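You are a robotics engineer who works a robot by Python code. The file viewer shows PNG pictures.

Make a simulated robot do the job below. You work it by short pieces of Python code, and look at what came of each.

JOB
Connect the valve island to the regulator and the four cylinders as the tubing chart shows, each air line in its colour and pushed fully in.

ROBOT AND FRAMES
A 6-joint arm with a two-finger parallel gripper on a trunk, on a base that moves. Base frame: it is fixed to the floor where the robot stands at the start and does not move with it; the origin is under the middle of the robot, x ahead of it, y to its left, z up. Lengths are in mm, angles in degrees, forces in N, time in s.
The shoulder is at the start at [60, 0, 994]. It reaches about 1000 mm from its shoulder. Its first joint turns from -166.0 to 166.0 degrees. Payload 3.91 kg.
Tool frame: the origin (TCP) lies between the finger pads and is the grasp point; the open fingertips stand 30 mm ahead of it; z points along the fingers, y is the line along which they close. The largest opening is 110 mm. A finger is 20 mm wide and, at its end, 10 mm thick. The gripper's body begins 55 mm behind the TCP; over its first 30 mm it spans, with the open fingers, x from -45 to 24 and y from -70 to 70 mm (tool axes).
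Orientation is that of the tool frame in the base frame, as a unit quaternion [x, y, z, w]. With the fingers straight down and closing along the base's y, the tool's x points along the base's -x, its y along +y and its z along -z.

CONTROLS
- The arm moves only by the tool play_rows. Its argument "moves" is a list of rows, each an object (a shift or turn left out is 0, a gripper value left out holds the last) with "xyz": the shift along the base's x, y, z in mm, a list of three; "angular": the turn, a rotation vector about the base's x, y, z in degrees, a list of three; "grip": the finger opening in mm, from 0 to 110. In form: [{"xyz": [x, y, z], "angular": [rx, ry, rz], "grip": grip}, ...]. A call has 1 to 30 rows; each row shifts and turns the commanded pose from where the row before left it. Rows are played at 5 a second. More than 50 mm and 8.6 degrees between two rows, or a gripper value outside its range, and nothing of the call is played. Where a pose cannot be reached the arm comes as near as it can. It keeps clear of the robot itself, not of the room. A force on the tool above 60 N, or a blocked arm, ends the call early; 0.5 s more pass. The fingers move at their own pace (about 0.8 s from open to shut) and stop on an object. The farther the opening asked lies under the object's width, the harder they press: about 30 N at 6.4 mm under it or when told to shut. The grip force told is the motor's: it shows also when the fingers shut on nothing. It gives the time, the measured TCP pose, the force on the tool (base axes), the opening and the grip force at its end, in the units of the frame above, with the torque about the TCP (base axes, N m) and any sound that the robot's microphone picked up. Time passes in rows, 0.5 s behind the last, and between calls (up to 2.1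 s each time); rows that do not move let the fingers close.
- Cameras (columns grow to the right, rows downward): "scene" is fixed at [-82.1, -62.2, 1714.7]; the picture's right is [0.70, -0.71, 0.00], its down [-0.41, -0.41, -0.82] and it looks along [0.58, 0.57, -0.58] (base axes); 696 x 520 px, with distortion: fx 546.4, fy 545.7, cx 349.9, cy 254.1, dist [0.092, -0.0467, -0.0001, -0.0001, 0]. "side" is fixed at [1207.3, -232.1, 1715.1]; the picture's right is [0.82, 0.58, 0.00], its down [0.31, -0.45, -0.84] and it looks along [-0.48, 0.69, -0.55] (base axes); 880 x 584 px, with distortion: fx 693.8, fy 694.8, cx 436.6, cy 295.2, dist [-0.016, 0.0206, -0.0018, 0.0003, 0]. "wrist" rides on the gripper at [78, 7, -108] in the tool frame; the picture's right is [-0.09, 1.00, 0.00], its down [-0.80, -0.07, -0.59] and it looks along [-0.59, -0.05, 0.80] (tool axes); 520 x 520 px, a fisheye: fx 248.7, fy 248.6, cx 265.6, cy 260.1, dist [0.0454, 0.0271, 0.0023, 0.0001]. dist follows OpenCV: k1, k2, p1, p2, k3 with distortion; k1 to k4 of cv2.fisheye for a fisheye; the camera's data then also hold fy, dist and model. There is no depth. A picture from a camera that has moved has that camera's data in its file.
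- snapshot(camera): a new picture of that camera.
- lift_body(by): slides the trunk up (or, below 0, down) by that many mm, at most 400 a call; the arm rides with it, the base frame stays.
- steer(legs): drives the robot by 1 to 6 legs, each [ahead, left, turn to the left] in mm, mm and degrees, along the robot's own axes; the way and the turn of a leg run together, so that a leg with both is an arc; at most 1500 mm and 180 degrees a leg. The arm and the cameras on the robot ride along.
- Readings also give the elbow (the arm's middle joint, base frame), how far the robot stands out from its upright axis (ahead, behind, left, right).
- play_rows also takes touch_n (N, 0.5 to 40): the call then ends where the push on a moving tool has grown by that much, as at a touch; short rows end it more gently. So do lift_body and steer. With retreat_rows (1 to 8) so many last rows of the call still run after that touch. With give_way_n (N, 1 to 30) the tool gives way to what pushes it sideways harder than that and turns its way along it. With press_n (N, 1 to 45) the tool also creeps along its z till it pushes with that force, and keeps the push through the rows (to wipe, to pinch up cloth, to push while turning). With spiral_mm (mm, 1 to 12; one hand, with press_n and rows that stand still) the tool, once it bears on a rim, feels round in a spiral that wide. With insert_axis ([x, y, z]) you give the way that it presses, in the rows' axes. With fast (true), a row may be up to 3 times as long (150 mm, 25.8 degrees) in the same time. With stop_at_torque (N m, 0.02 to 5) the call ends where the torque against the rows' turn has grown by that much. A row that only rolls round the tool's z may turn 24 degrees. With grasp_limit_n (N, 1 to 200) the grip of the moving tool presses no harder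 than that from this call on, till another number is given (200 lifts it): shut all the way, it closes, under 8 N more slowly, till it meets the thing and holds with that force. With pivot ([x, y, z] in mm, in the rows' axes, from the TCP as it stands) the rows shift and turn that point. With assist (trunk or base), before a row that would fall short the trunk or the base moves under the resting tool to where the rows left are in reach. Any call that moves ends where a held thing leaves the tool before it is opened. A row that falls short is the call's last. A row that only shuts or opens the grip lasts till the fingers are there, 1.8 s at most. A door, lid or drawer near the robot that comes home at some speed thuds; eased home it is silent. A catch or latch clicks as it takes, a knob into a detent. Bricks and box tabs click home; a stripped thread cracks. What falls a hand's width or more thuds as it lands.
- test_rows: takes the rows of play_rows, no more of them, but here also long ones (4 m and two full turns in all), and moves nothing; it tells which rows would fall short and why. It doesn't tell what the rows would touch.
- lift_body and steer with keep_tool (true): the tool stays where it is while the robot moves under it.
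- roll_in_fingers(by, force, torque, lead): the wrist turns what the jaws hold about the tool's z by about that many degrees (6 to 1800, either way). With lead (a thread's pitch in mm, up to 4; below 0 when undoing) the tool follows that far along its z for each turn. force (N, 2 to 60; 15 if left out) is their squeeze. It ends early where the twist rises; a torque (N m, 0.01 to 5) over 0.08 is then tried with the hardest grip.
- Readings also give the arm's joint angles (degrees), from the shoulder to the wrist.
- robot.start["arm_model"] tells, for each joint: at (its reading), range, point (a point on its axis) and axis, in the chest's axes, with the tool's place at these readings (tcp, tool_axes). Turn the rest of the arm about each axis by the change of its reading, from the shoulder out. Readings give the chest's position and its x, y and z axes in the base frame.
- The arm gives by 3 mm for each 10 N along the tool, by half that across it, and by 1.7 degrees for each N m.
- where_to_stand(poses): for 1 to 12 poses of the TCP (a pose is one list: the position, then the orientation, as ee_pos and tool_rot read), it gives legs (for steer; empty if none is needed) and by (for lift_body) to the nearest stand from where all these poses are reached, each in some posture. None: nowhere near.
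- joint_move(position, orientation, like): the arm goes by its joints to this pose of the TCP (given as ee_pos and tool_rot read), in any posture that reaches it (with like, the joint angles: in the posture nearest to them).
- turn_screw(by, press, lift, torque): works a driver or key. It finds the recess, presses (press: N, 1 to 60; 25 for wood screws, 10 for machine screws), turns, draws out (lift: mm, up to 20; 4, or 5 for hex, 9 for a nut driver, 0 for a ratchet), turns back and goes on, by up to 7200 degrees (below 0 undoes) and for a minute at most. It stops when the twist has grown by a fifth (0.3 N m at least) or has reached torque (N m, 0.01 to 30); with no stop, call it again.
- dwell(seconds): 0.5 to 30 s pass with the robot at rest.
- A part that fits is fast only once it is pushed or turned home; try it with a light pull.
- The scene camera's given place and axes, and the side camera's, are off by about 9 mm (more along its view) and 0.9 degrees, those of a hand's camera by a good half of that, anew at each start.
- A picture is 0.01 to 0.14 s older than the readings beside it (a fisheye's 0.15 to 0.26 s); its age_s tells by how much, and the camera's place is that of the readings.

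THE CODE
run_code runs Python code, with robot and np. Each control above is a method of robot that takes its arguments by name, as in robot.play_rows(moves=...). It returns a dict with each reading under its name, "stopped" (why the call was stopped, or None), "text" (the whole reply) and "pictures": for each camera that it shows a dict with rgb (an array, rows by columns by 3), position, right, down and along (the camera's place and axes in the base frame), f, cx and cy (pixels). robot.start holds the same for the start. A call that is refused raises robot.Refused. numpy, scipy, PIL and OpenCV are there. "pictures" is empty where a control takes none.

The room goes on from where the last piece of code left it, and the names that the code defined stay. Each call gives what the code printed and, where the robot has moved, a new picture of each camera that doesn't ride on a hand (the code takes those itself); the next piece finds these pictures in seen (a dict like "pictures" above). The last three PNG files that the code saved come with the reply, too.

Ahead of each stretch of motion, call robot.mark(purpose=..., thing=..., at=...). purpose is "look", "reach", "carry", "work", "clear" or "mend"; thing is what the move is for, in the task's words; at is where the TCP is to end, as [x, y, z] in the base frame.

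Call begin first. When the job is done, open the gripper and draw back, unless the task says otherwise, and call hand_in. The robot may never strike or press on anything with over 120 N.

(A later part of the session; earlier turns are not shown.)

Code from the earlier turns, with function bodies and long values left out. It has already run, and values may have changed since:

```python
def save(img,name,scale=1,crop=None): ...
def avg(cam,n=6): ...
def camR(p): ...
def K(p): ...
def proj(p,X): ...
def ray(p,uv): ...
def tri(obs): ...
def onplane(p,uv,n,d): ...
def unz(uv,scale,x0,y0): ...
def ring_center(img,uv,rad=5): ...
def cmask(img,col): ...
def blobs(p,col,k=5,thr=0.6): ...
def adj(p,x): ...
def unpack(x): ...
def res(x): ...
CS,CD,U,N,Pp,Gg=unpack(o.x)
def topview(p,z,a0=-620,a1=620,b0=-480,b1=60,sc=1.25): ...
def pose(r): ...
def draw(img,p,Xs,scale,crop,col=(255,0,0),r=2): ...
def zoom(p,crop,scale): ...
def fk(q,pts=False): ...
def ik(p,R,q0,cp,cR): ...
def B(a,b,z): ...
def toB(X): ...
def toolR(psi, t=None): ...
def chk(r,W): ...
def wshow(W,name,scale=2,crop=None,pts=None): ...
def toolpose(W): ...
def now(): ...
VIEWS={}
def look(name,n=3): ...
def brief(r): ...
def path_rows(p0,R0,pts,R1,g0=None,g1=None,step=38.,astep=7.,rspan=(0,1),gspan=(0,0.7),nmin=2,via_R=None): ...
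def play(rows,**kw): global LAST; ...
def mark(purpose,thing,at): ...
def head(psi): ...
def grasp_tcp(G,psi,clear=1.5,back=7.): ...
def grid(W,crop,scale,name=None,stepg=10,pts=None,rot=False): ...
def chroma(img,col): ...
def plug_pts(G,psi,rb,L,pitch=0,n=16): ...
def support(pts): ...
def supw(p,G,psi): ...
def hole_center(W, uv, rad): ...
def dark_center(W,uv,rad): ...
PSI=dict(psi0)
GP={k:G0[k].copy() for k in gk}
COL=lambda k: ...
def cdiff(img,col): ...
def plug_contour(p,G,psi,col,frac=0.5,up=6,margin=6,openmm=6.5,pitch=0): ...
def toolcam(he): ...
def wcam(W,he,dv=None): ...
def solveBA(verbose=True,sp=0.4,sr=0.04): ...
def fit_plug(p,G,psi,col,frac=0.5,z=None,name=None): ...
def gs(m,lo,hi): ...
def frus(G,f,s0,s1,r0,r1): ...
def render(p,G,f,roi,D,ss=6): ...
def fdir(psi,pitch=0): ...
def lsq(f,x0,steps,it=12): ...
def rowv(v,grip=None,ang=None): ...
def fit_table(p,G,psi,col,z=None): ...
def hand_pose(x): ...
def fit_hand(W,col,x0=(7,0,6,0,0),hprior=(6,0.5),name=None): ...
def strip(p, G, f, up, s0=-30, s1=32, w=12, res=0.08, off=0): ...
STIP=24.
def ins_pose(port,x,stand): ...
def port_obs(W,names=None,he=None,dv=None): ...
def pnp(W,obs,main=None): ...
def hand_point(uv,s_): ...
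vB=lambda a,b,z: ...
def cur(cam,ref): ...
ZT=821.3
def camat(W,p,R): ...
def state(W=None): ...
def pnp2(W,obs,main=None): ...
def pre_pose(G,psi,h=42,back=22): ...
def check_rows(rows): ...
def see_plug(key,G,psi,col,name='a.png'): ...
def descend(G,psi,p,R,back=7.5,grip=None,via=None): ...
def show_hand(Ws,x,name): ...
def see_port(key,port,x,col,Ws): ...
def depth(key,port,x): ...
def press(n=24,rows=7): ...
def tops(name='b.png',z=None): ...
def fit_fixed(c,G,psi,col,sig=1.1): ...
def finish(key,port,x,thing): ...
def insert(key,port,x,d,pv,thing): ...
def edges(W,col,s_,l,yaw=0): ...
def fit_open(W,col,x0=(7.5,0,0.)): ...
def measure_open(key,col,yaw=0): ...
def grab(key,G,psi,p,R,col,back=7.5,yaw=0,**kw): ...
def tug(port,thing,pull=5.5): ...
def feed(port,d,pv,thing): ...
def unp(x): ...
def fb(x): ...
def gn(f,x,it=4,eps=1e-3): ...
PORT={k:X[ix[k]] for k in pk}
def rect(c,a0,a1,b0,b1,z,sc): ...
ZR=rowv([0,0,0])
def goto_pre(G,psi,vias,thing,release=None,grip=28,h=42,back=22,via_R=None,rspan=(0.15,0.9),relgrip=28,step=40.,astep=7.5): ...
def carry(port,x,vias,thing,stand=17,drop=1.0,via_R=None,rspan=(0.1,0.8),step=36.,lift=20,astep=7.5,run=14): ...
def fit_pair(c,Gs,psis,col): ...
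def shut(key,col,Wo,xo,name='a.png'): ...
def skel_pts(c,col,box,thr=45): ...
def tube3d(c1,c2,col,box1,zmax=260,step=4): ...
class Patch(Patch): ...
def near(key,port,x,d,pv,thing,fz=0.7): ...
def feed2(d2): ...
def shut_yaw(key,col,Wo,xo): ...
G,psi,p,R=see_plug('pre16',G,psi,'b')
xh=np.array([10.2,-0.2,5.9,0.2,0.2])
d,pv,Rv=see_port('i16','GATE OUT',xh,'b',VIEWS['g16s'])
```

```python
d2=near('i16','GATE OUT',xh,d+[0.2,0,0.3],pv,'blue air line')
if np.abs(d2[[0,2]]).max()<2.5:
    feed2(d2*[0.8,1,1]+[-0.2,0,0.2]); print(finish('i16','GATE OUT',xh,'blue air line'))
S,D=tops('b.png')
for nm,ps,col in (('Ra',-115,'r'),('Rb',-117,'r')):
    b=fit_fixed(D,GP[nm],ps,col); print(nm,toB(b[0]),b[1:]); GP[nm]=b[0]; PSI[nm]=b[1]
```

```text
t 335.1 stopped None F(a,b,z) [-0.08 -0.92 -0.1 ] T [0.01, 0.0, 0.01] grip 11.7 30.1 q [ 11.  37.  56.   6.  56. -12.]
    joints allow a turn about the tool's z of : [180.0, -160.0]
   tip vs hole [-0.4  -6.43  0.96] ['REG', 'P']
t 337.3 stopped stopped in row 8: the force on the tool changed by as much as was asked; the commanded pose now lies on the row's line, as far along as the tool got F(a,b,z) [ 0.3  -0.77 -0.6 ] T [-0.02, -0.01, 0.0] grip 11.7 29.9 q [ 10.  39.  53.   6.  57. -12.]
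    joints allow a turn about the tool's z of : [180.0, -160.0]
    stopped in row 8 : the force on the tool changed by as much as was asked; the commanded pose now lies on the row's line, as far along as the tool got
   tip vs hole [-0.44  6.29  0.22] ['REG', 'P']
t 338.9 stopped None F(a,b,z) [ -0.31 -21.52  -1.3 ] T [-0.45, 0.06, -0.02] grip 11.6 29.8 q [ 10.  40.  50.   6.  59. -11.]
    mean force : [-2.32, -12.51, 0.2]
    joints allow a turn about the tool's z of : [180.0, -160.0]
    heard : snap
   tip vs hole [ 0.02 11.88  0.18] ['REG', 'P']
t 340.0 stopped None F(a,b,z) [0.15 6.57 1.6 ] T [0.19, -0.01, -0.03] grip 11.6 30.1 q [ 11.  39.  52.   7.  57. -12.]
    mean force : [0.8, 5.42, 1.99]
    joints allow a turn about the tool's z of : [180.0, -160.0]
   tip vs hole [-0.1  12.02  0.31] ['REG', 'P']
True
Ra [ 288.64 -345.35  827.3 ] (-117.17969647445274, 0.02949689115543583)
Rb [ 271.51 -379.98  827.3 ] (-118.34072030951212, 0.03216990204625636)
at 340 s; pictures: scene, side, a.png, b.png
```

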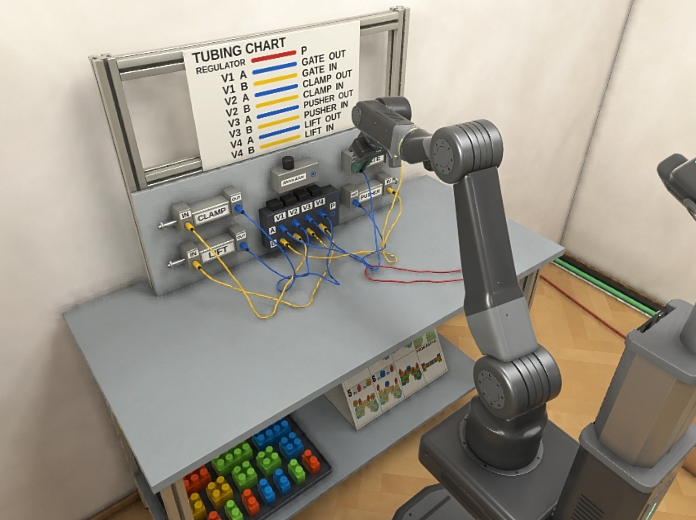

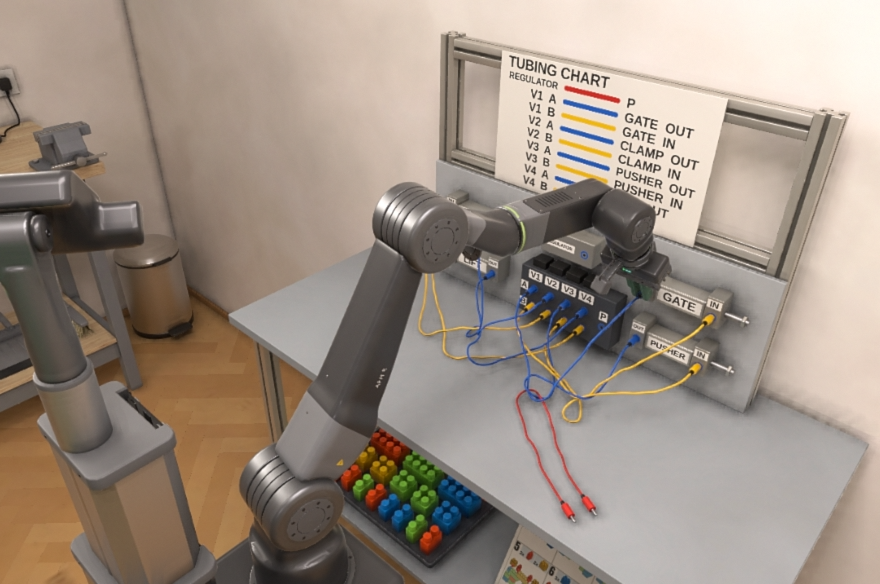

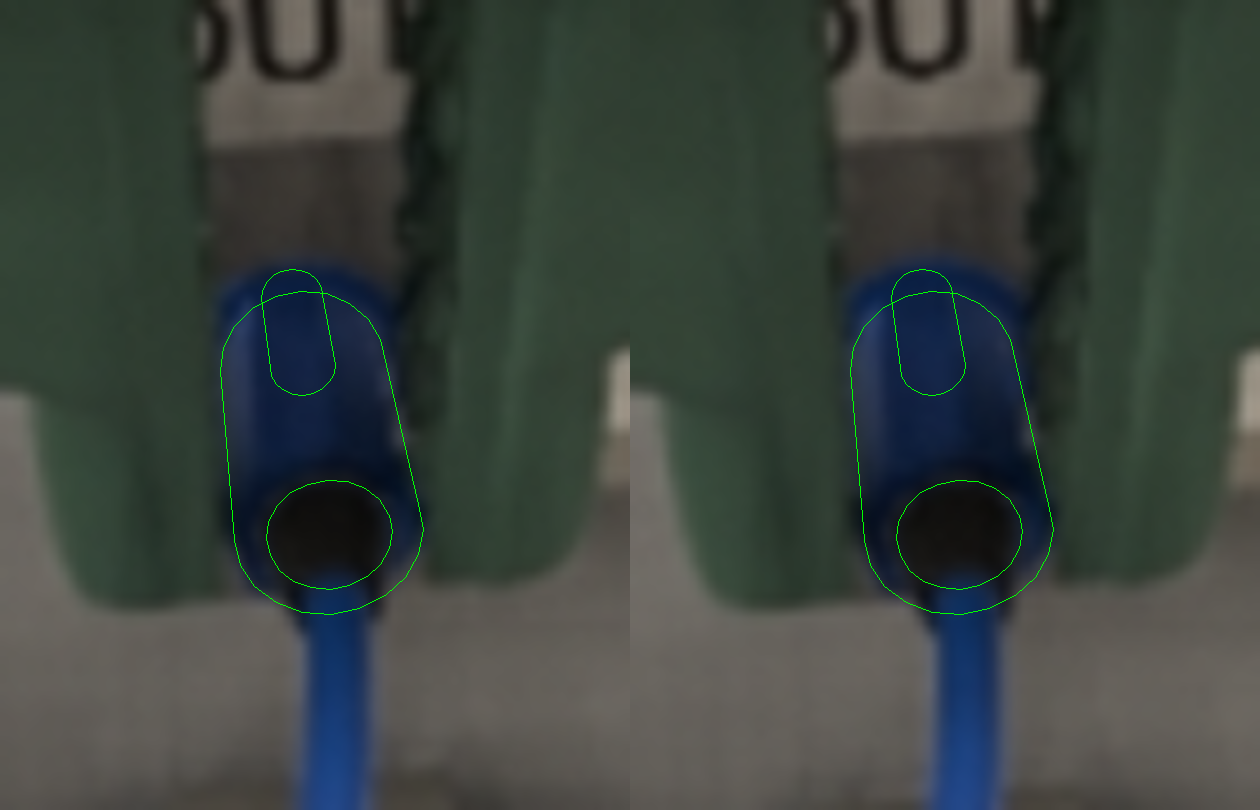

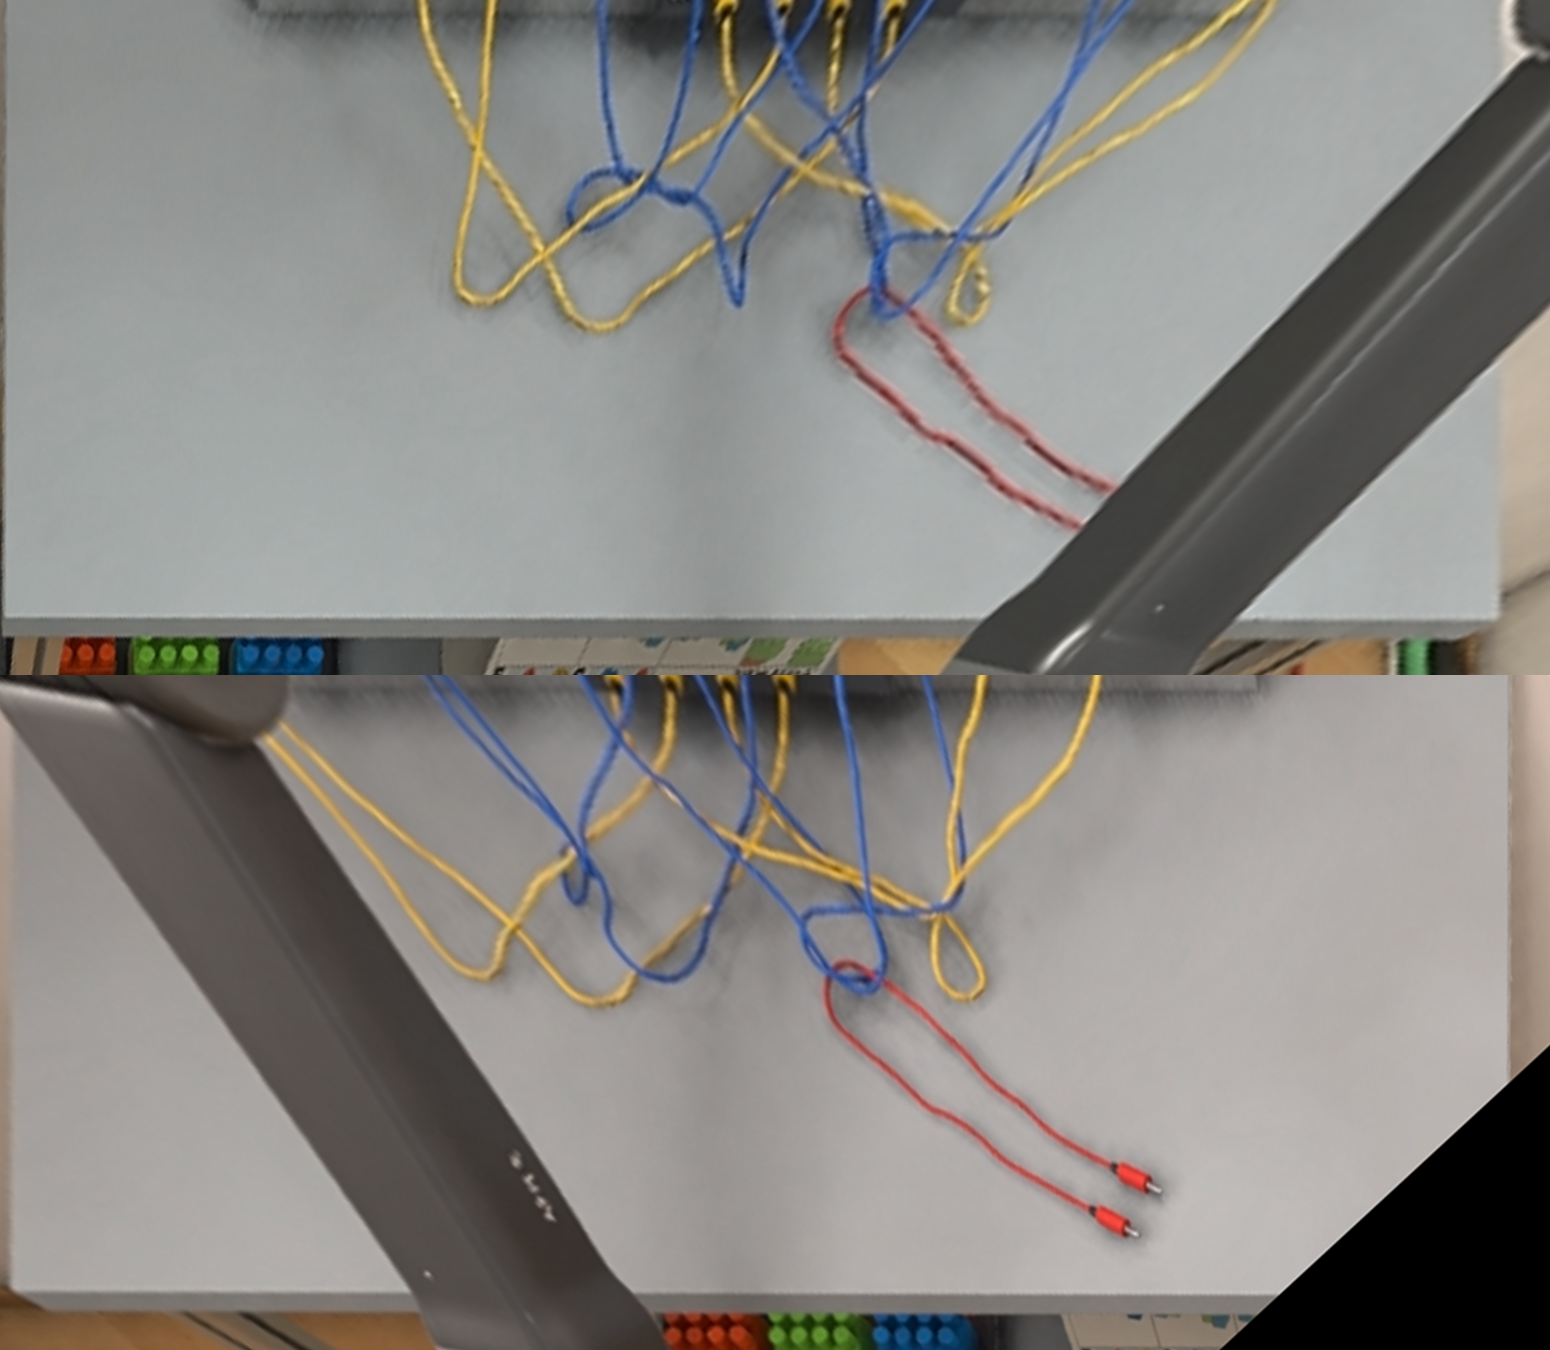

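```python
T=tube3d(D,S,'b',(555,298,640,402),zmax=230,step=3)
T=T[(T[:,0]>70)&(T[:,0]<175)&(T[:,2]>60)]
print(T.round(0).astype(int).tolist())
pg,Rg=ins_pose('P',[8,-.2,6.1,.2,.3],17)
for st in (31,17,-12):
    pg,Rg=ins_pose('P',[8,-.2,6.1,.2,.3],st)
    print(st,{n:(toB(pg+Rg@np.array(v))-[0,0,ZT]).round(0).tolist() for n,v in dict(fr=(-45,-55,-55),br=(24,-55,-55),br2=(24,-55,-100),cam=(78,7,-108)).items()})
```

```text
[[70, -125, 183], [71, -127, 183], [90, -92, 166], [89, -95, 166], [88, -101, 167], [89, -97, 166], [92, -96, 163], [93, -97, 161], [99, -154, 174], [128, -44, 131], [128, -46, 131], [128, -47, 130], [97, -159, 170], [89, -147, 159], [96, -160, 169], [128, -52, 129], [126, -56, 129], [88, -150, 158], [95, -161, 167], [89, -152, 158], [94, -162, 166], [93, -163, 165], [93, -164, 164], [127, -61, 127], [125, -64, 127], [92, -165, 162], [91, -166, 161], [126, -66, 126], [90, -168, 158], [89, -169, 157], [89, -169, 156], [88, -170, 155], [88, -171, 154], [88, -171, 153], [137, -109, 140], [166, -2, 94], [166, -2, 93], [166, -5, 93], [166, -7, 93], [163, -14, 94], [165, -10, 93], [166, -7, 92], [163, -16, 94], [167, -9, 91], [127, -107, 121], [133, -118, 130], [168, -9, 88], [132, -119, 127], [131, -121, 125], [130, -120, 122], [130, -121, 121], [129, -122, 120], [129, -122, 119], [129, -124, 116], [128, -127, 113], [175, -64, 101], [127, -129, 110], [175, -67, 99], [127, -132, 108], [168, -54, 85], [174, -68, 96], [127, -134, 106], [168, -57, 83], [174, -70, 93], [126, -137, 103], [169, -60, 81], [173, -70, 89], [173, -70, 88], [173, -71, 87], [172, -71, 86], [124, -142, 98], [172, -72, 83], [123, -145, 96], [171, -73, 79], [121, -146, 92], [122, -146, 91], [121, -147, 90], [120, -147, 88], [171, -76, 73], [170, -76, 72], [171, -78, 72], [118, -151, 83], [170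, -79, 69], [116, -153, 80], [170, -81, 66], [170, -83, 66], [114, -156, 76], [114, -157, 75], [169, -85, 62], [169, -86, 61], [113, -158, 72], [113, -161, 71], [111, -164, 68], [111, -163, 65]]
31 {'fr': [144.0, -57.0, 177.0], 'br': [144.0, -115.0, 140.0], 'br2': [144.0, -139.0, 179.0], 'cam': [82.0, -189.0, 157.0]}
17 {'fr': [144.0, -43.0, 177.0], 'br': [144.0, -101.0, 140.0], 'br2': [144.0, -125.0, 179.0], 'cam': [82.0, -175.0, 157.0]}
-12 {'fr': [144.0, -14.0, 177.0], 'br': [144.0, -72.0, 140.0], 'br2': [144.0, -96.0, 179.0], 'cam': [82.0, -146.0, 157.0]}
at 340 s; pictures: none, as the robot has not moved
```

```python
G,psi=GP['Ra'],-117.
goto_pre(G,-113,[(172,-105,ZT+228),(210,-215,ZT+185),(250,-305,ZT+98)],'red air line (for P)',release='blue air line in GATE OUT',grip=26,relgrip=26,h=42,back=22,step=36,astep=8.4,rspan=(0.08,0.96))
G,psi,p,R=see_plug('pre17',G,psi,'r')
wshow(VIEWS['pre17'],'b.png',2,(0,0,520,520))
```

```text
t 341.6 stopped None F(a,b,z) [ 0.51 -0.84  0.1 ] T [0.03, 0.02, 0.02] grip 25.4 0.1 q [ 11.  39.  52.   7.  57. -12.]
    mean force : [-0.44, 0.15, 0.0]
    joints allow a turn about the tool's z of : [180.0, -160.0]
t 345.6 stopped None F(a,b,z) [-0.38 -0.15  0.1 ] T [-0.04, -0.03, -0.02] grip 25.4 0.1 q [ 14.  32. 100. -37.  60. 121.]
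    joints allow a turn about the tool's z of : [50.0, -290.0]
ports [] [0. 0. 0. 0. 0. 0.] plug [ 286.02 -343.91  827.3 ] -117.1 err 0.032 moved [-2.63  1.45  0.  ]
at 346 s; pictures: scene, side, a.png, b.png
```

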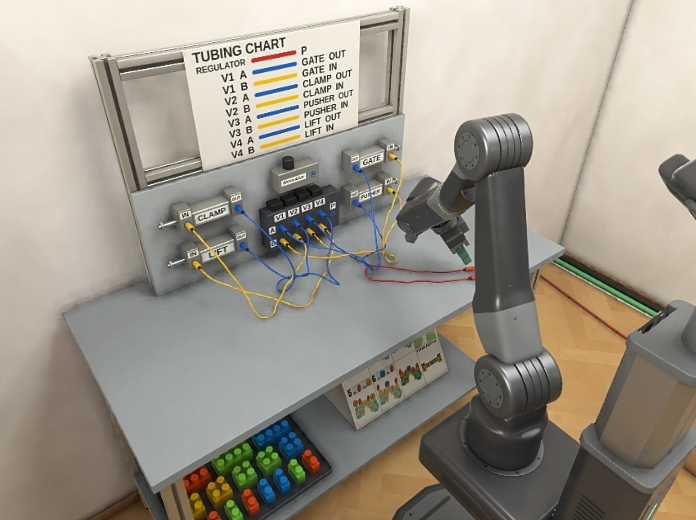

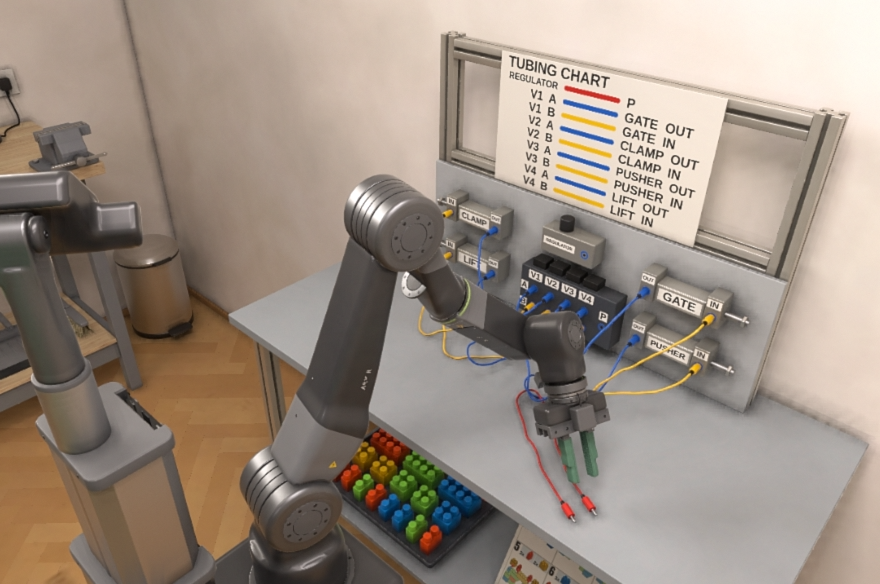

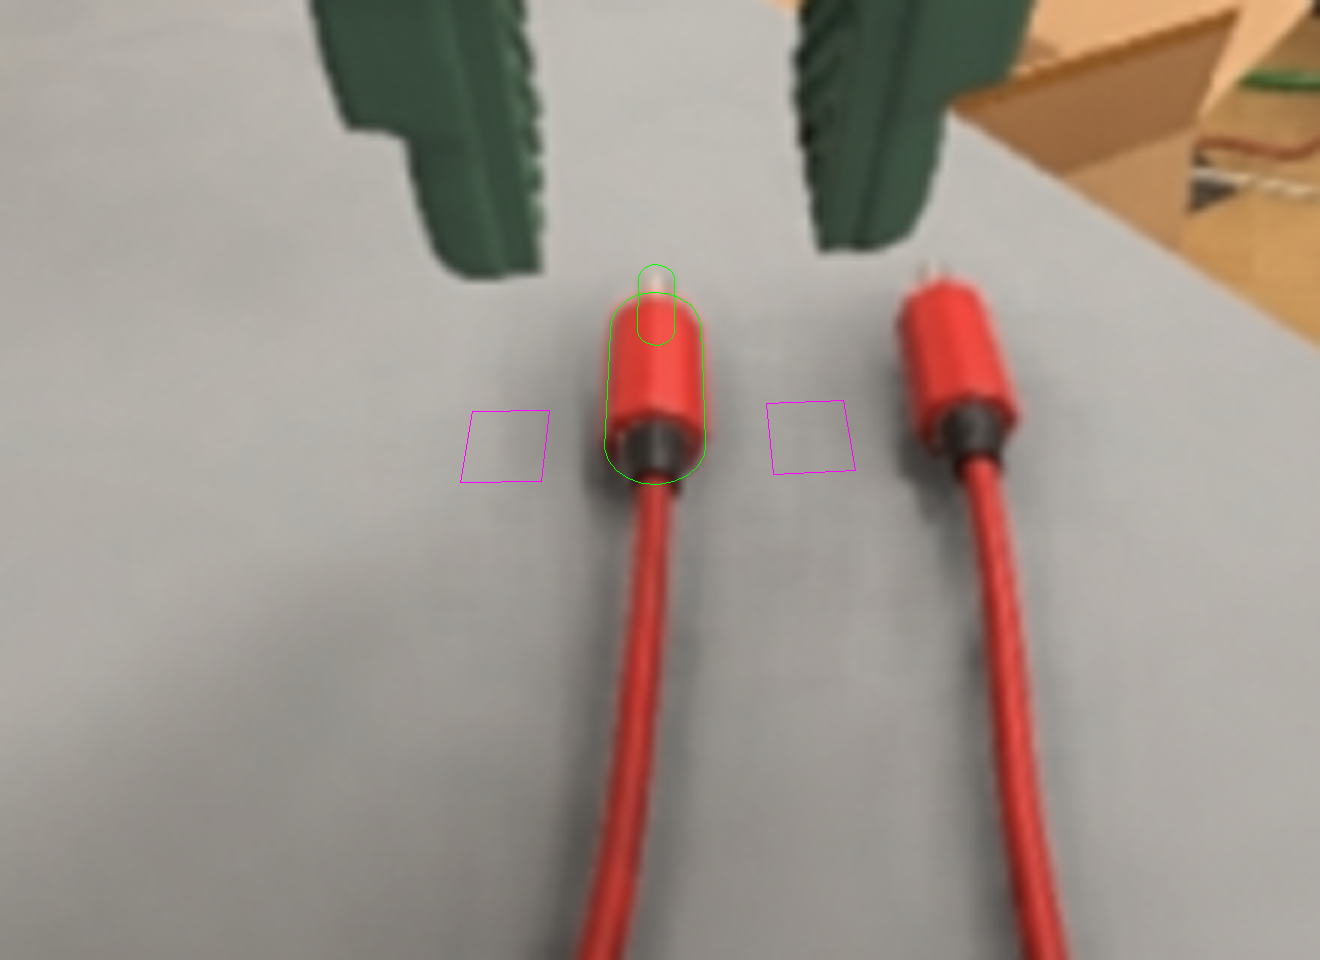

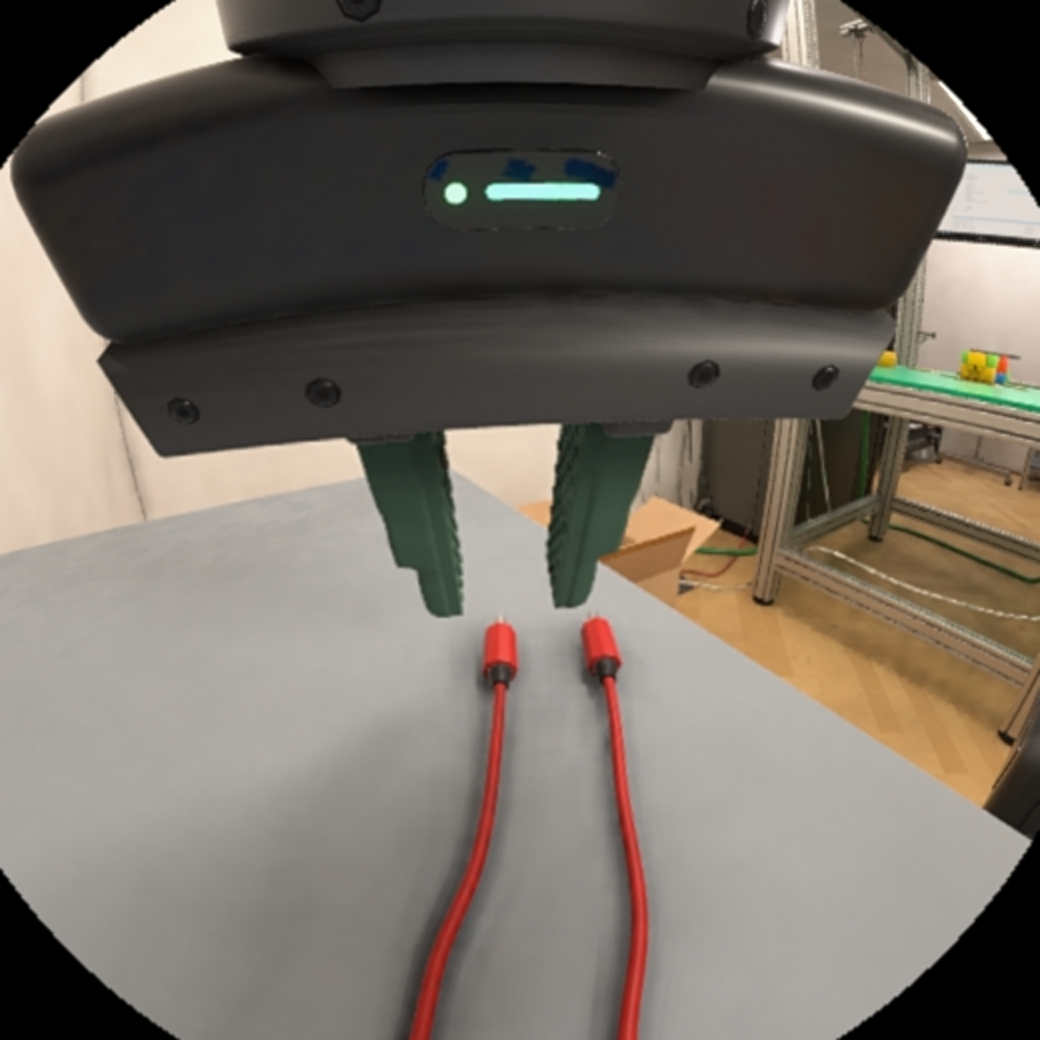

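```python
xh=grab('g17',G,psi,p,R,'r',back=8.2,yaw=-2)
```

```text
t 349.1 stopped stopped in row 11: the force on the tool changed by as much as was asked; the commanded pose now lies on the row's line, as far along as the tool got F(a,b,z) [-0.84 -1.32 -0.1 ] T [0.02, 0.02, -0.01] grip 25.4 0.1 q [ 17.  36. 102. -40.  54. 126.]
    joints allow a turn about the tool's z of : [40.0, -290.0]
    stopped in row 11 : the force on the tool changed by as much as was asked; the commanded pose now lies on the row's line, as far along as the tool got
corner z 821.0 open fit s,l,yaw [10.47 -1.31 -2.5 ] 0.038
t 350.0 stopped None F(a,b,z) [-0.1  -0.01  2.  ] T [-0.02, -0.02, -0.02] grip 11.4 30.4 q [ 17.  36. 102. -40.  54. 126.]
    mean force : [-0.65, 0.3, 1.2]
    joints allow a turn about the tool's z of : [40.0, -290.0]
edges [11.76 10.31] [12.11 10.62] in hand [10.47 -0.2   6.36  0.2   0.16]
at 350 s; pictures: scene, side, a.png
```

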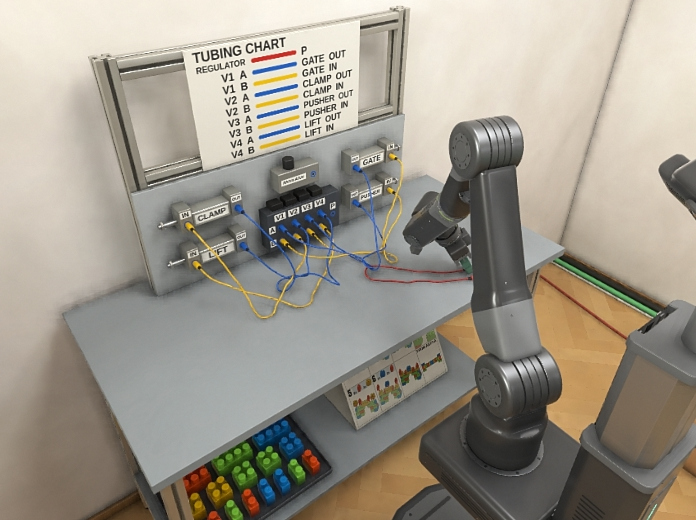

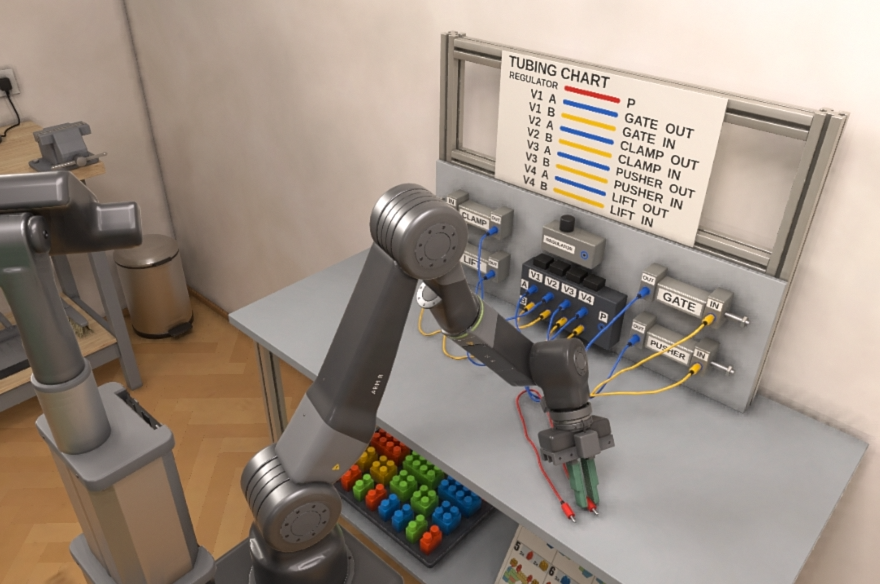

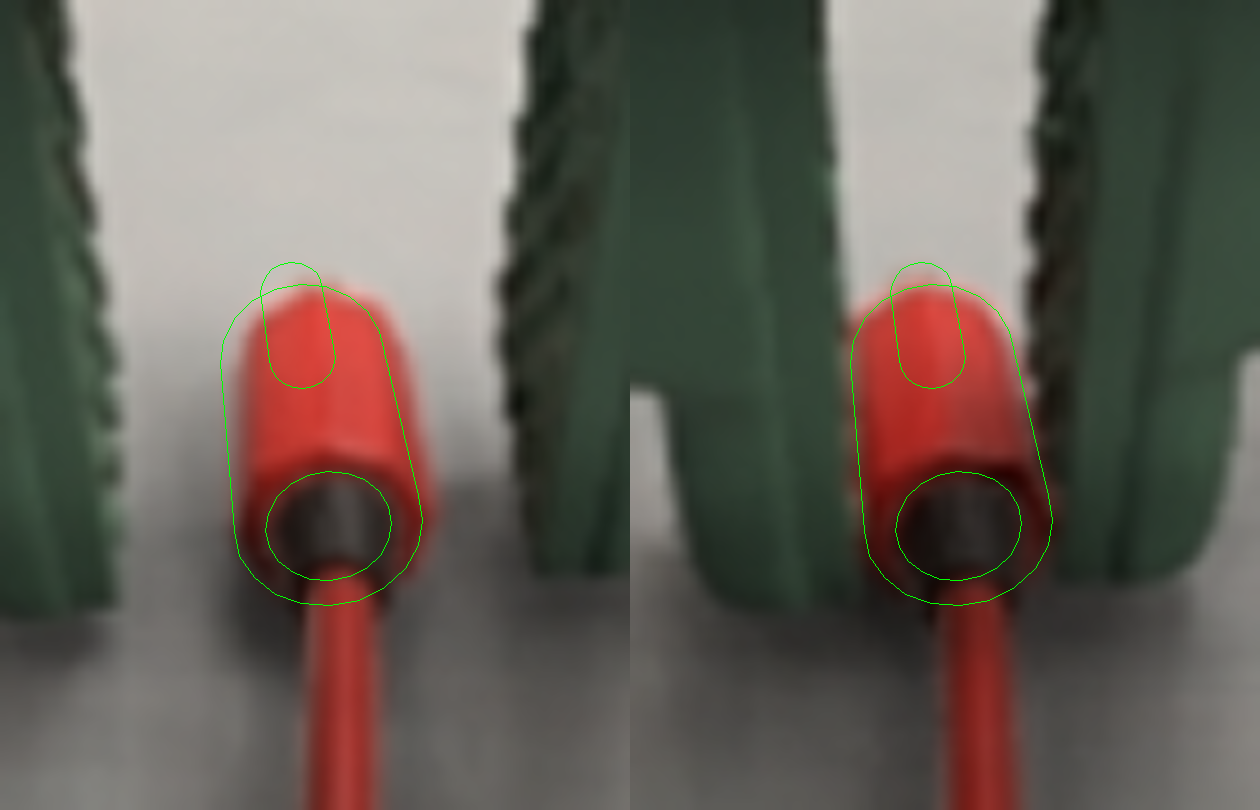

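```python
xh=np.array([10.5,-0.3,6.3,0.6,0.3])
carry('P',xh,[(255,-322,ZT+112),(180,-255,ZT+208),(100,-168,ZT+205),(80,-90,ZT+135)],'red air line',step=30,lift=20,rspan=(0.06,0.72),astep=8.3)
d,pv,Rv=see_port('i17','P',xh,'r',VIEWS['g17s'])
S,D=tops('c.png')
```

```text
t 355.3 stopped None F(a,b,z) [ 0.06  0.31 -0.5 ] T [-0.02, -0.01, -0.01] grip 11.4 29.6 q [ 3. 40. 73.  1. 36. -2.]
    mean force : [0.1, -0.03, -0.2]
    joints allow a turn about the tool's z of : [170.0, -170.0]
pnp [ 0.46  0.37  1.39  0.02 -0.01 -0.01] {'P': [-0.0, 0.0]} 
tip to hole [ 0.71 16.81  1.14] axis yaw,pitch [ 0.48 -0.05] edges then/now [12.1  10.61] [12.46  9.7 ]
at 355 s; pictures: scene, side, a.png, b.png, c.png
```

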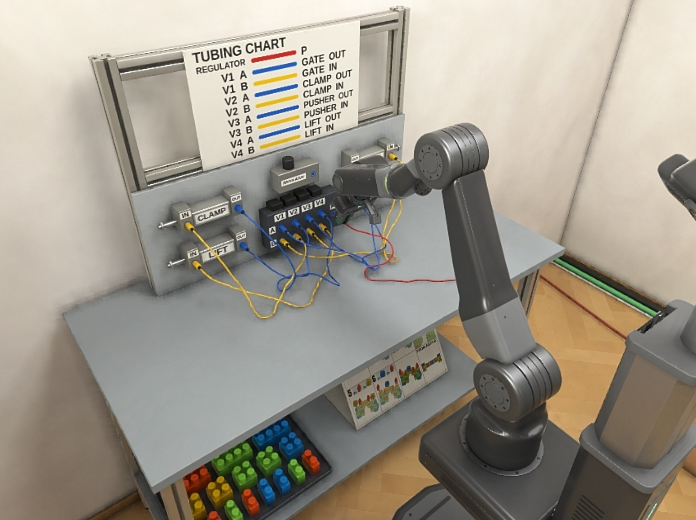

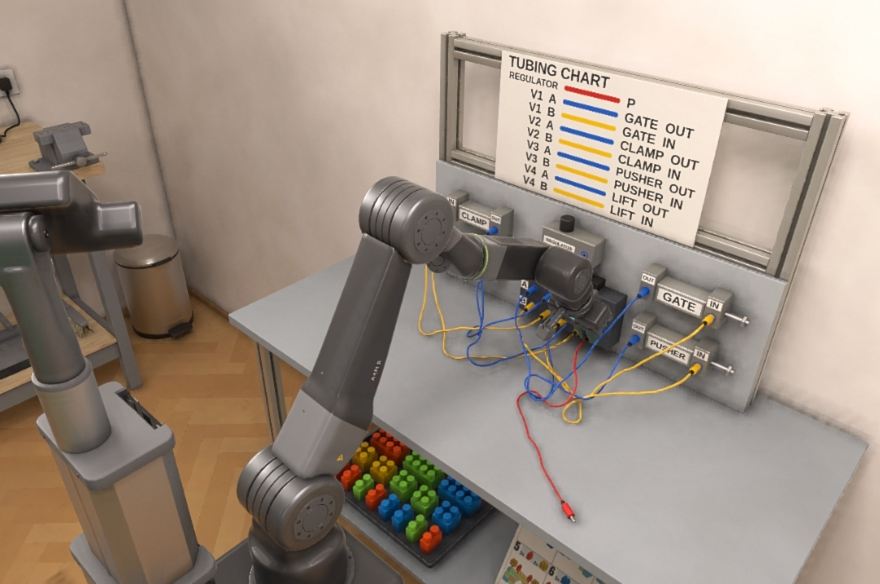

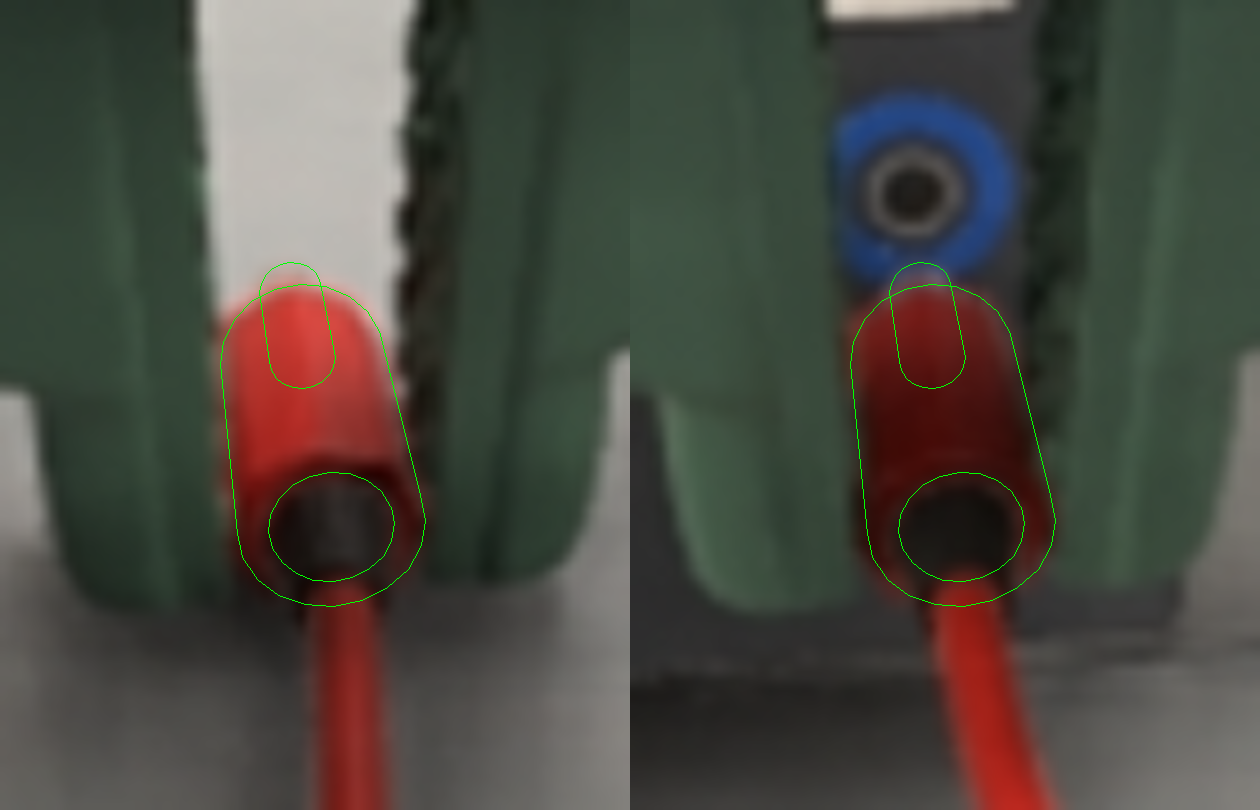

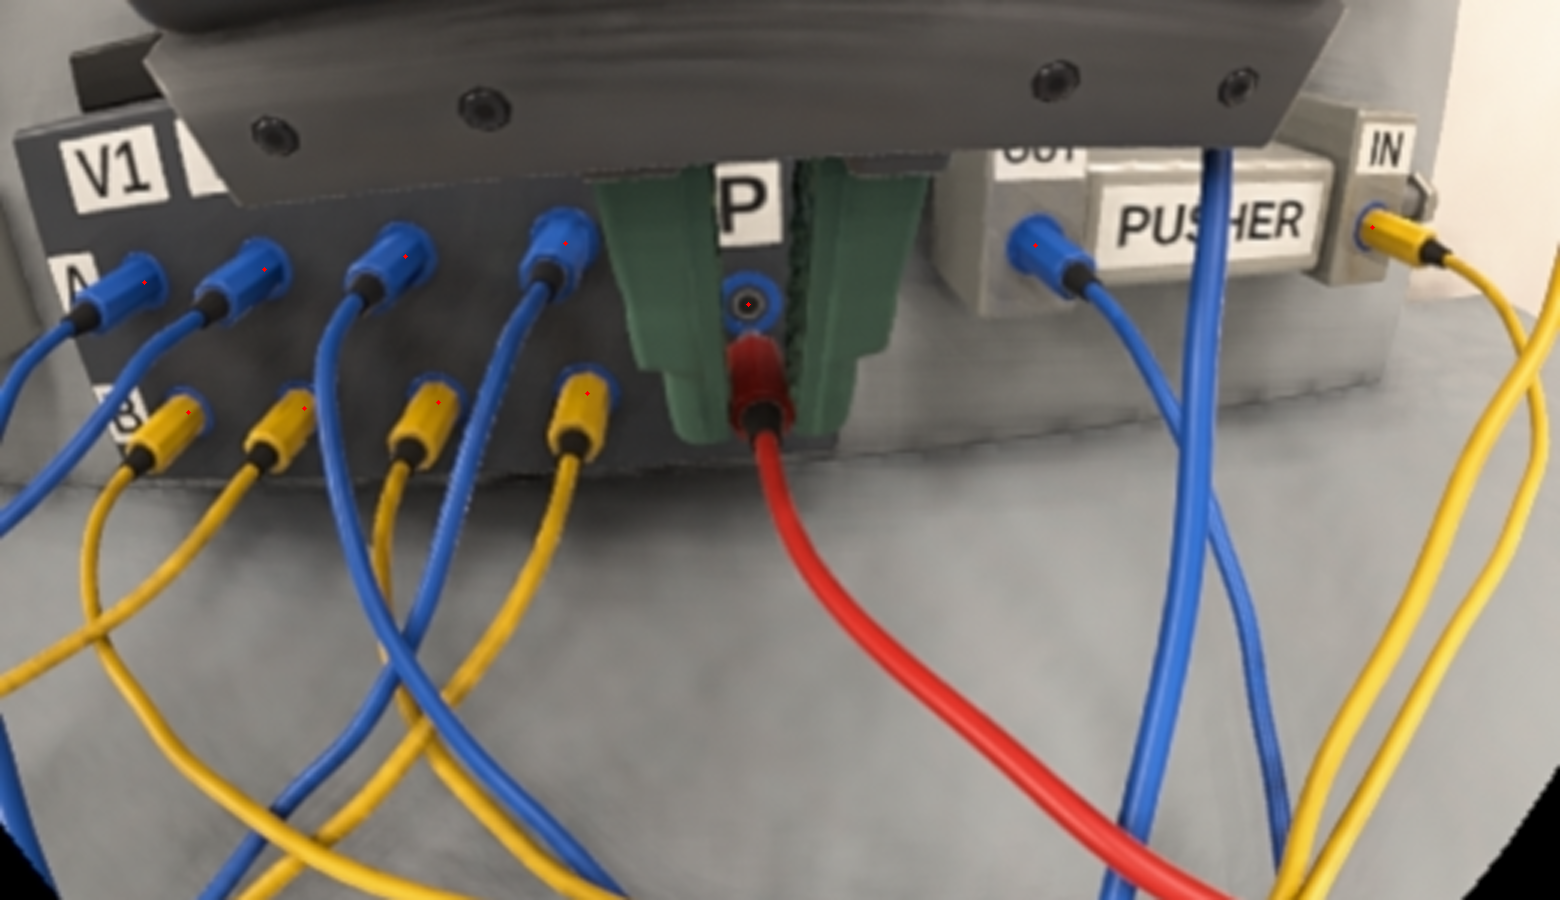

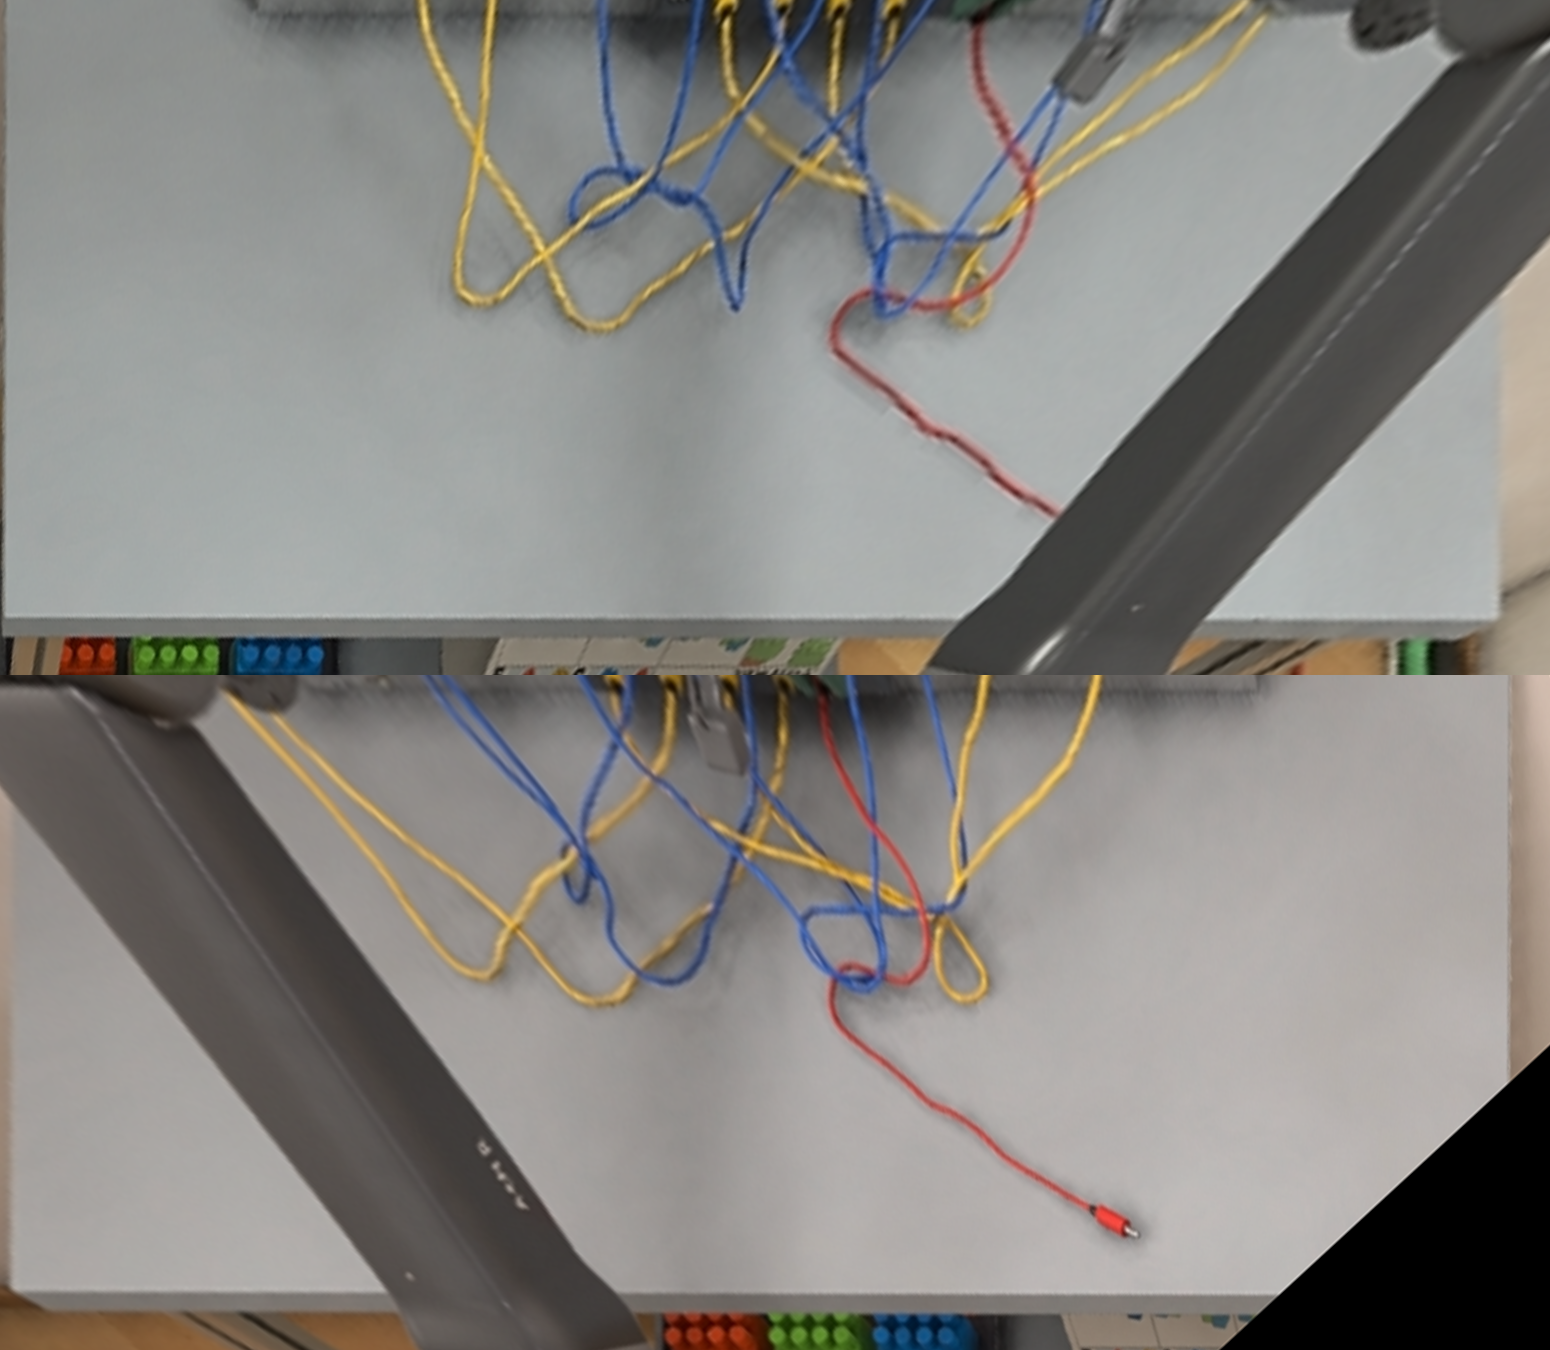

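```python
def near2(key,port,x,d,pv,thing,col,stand=7.5,fz=0.8):
    mark('work','push '+thing+' into '+port,pv+vB(d[0],d[1]+12,d[2])); run=d[1]-stand
    play([rowv(vB(d[0]*w*.8,run*u_,d[2]*w*fz)) for w,u_ in((.6,.4),(.4,.4),(0,.2))]+[ZR])
    W=look(key+'n',5); ob=port_obs(W); p,R,dv,er=pnp2(W,ob,port); G,f=hand_pose(x)
    d2=toB(PORT[port])-toB(p+R@(G+STIP*f)); print('near',d2,list(ob),dv); show_hand([VIEWS[key],W],x,'b.png'); return d2,port in ob
d2,seen_=near2('i17','P',xh,d,pv,'red air line','r')
if seen_ and np.abs(d2[[0,2]]).max()<2.5:
    play([rowv(vB(d2[0]*.5,2.6,(d2[2]+.2)*.6)),rowv(vB(d2[0]*.35,2.6,(d2[2]+.2)*.4))]+[rowv(2.2*N)]*7,touch_n=6)
    print(finish('i17','P',xh,'red air line'))
```

```text
t 356.2 stopped None F(a,b,z) [ 0.16  0.32 -0.5 ] T [-0.03, 0.01, 0.02] grip 11.4 30.8 q [ 3. 41. 71.  1. 37. -2.]
    joints allow a turn about the tool's z of : [170.0, -170.0]
near [0.14 7.87 0.48] ['P'] [ 0.44 -0.41 -0.77 -0.01 -0.   -0.01]
t 358.4 stopped stopped in row 8: the force on the tool changed by as much as was asked; the commanded pose now lies on the row's line, as far along as the tool got F(a,b,z) [-0.32  1.67 -0.7 ] T [0.01, 0.05, 0.07] grip 11.5 30.2 q [ 3. 42. 68.  1. 38. -3.]
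    joints allow a turn about the tool's z of : [170.0, -170.0]
    stopped in row 8 : the force on the tool changed by as much as was asked; the commanded pose now lies on the row's line, as far along as the tool got
   tip vs hole [-0.18  6.62 -0.3 ] []
t 359.9 stopped None F(a,b,z) [  0.25 -23.47  -0.3 ] T [-0.5, 0.1, 0.09] grip 11.5 29.8 q [ 3. 44. 65.  2. 41. -3.]
    mean force : [-2.68, -13.19, -0.5]
    joints allow a turn about the tool's z of : [170.0, -170.0]
    heard : snap
   tip vs hole [-0.47 11.45 -0.98] []
t 361.0 stopped None F(a,b,z) [-0.68  7.48 -0.1 ] T [0.11, -0.03, 0.01] grip 11.5 30.0 q [ 3. 43. 67.  2. 38. -3.]
    mean force : [1.4, 6.64, -0.9]
    joints allow a turn about the tool's z of : [170.0, -170.0]
   tip vs hole [-2.22 11.41  2.61] ['V2A']
True
at 361 s; pictures: scene, side, b.png, a.png
```

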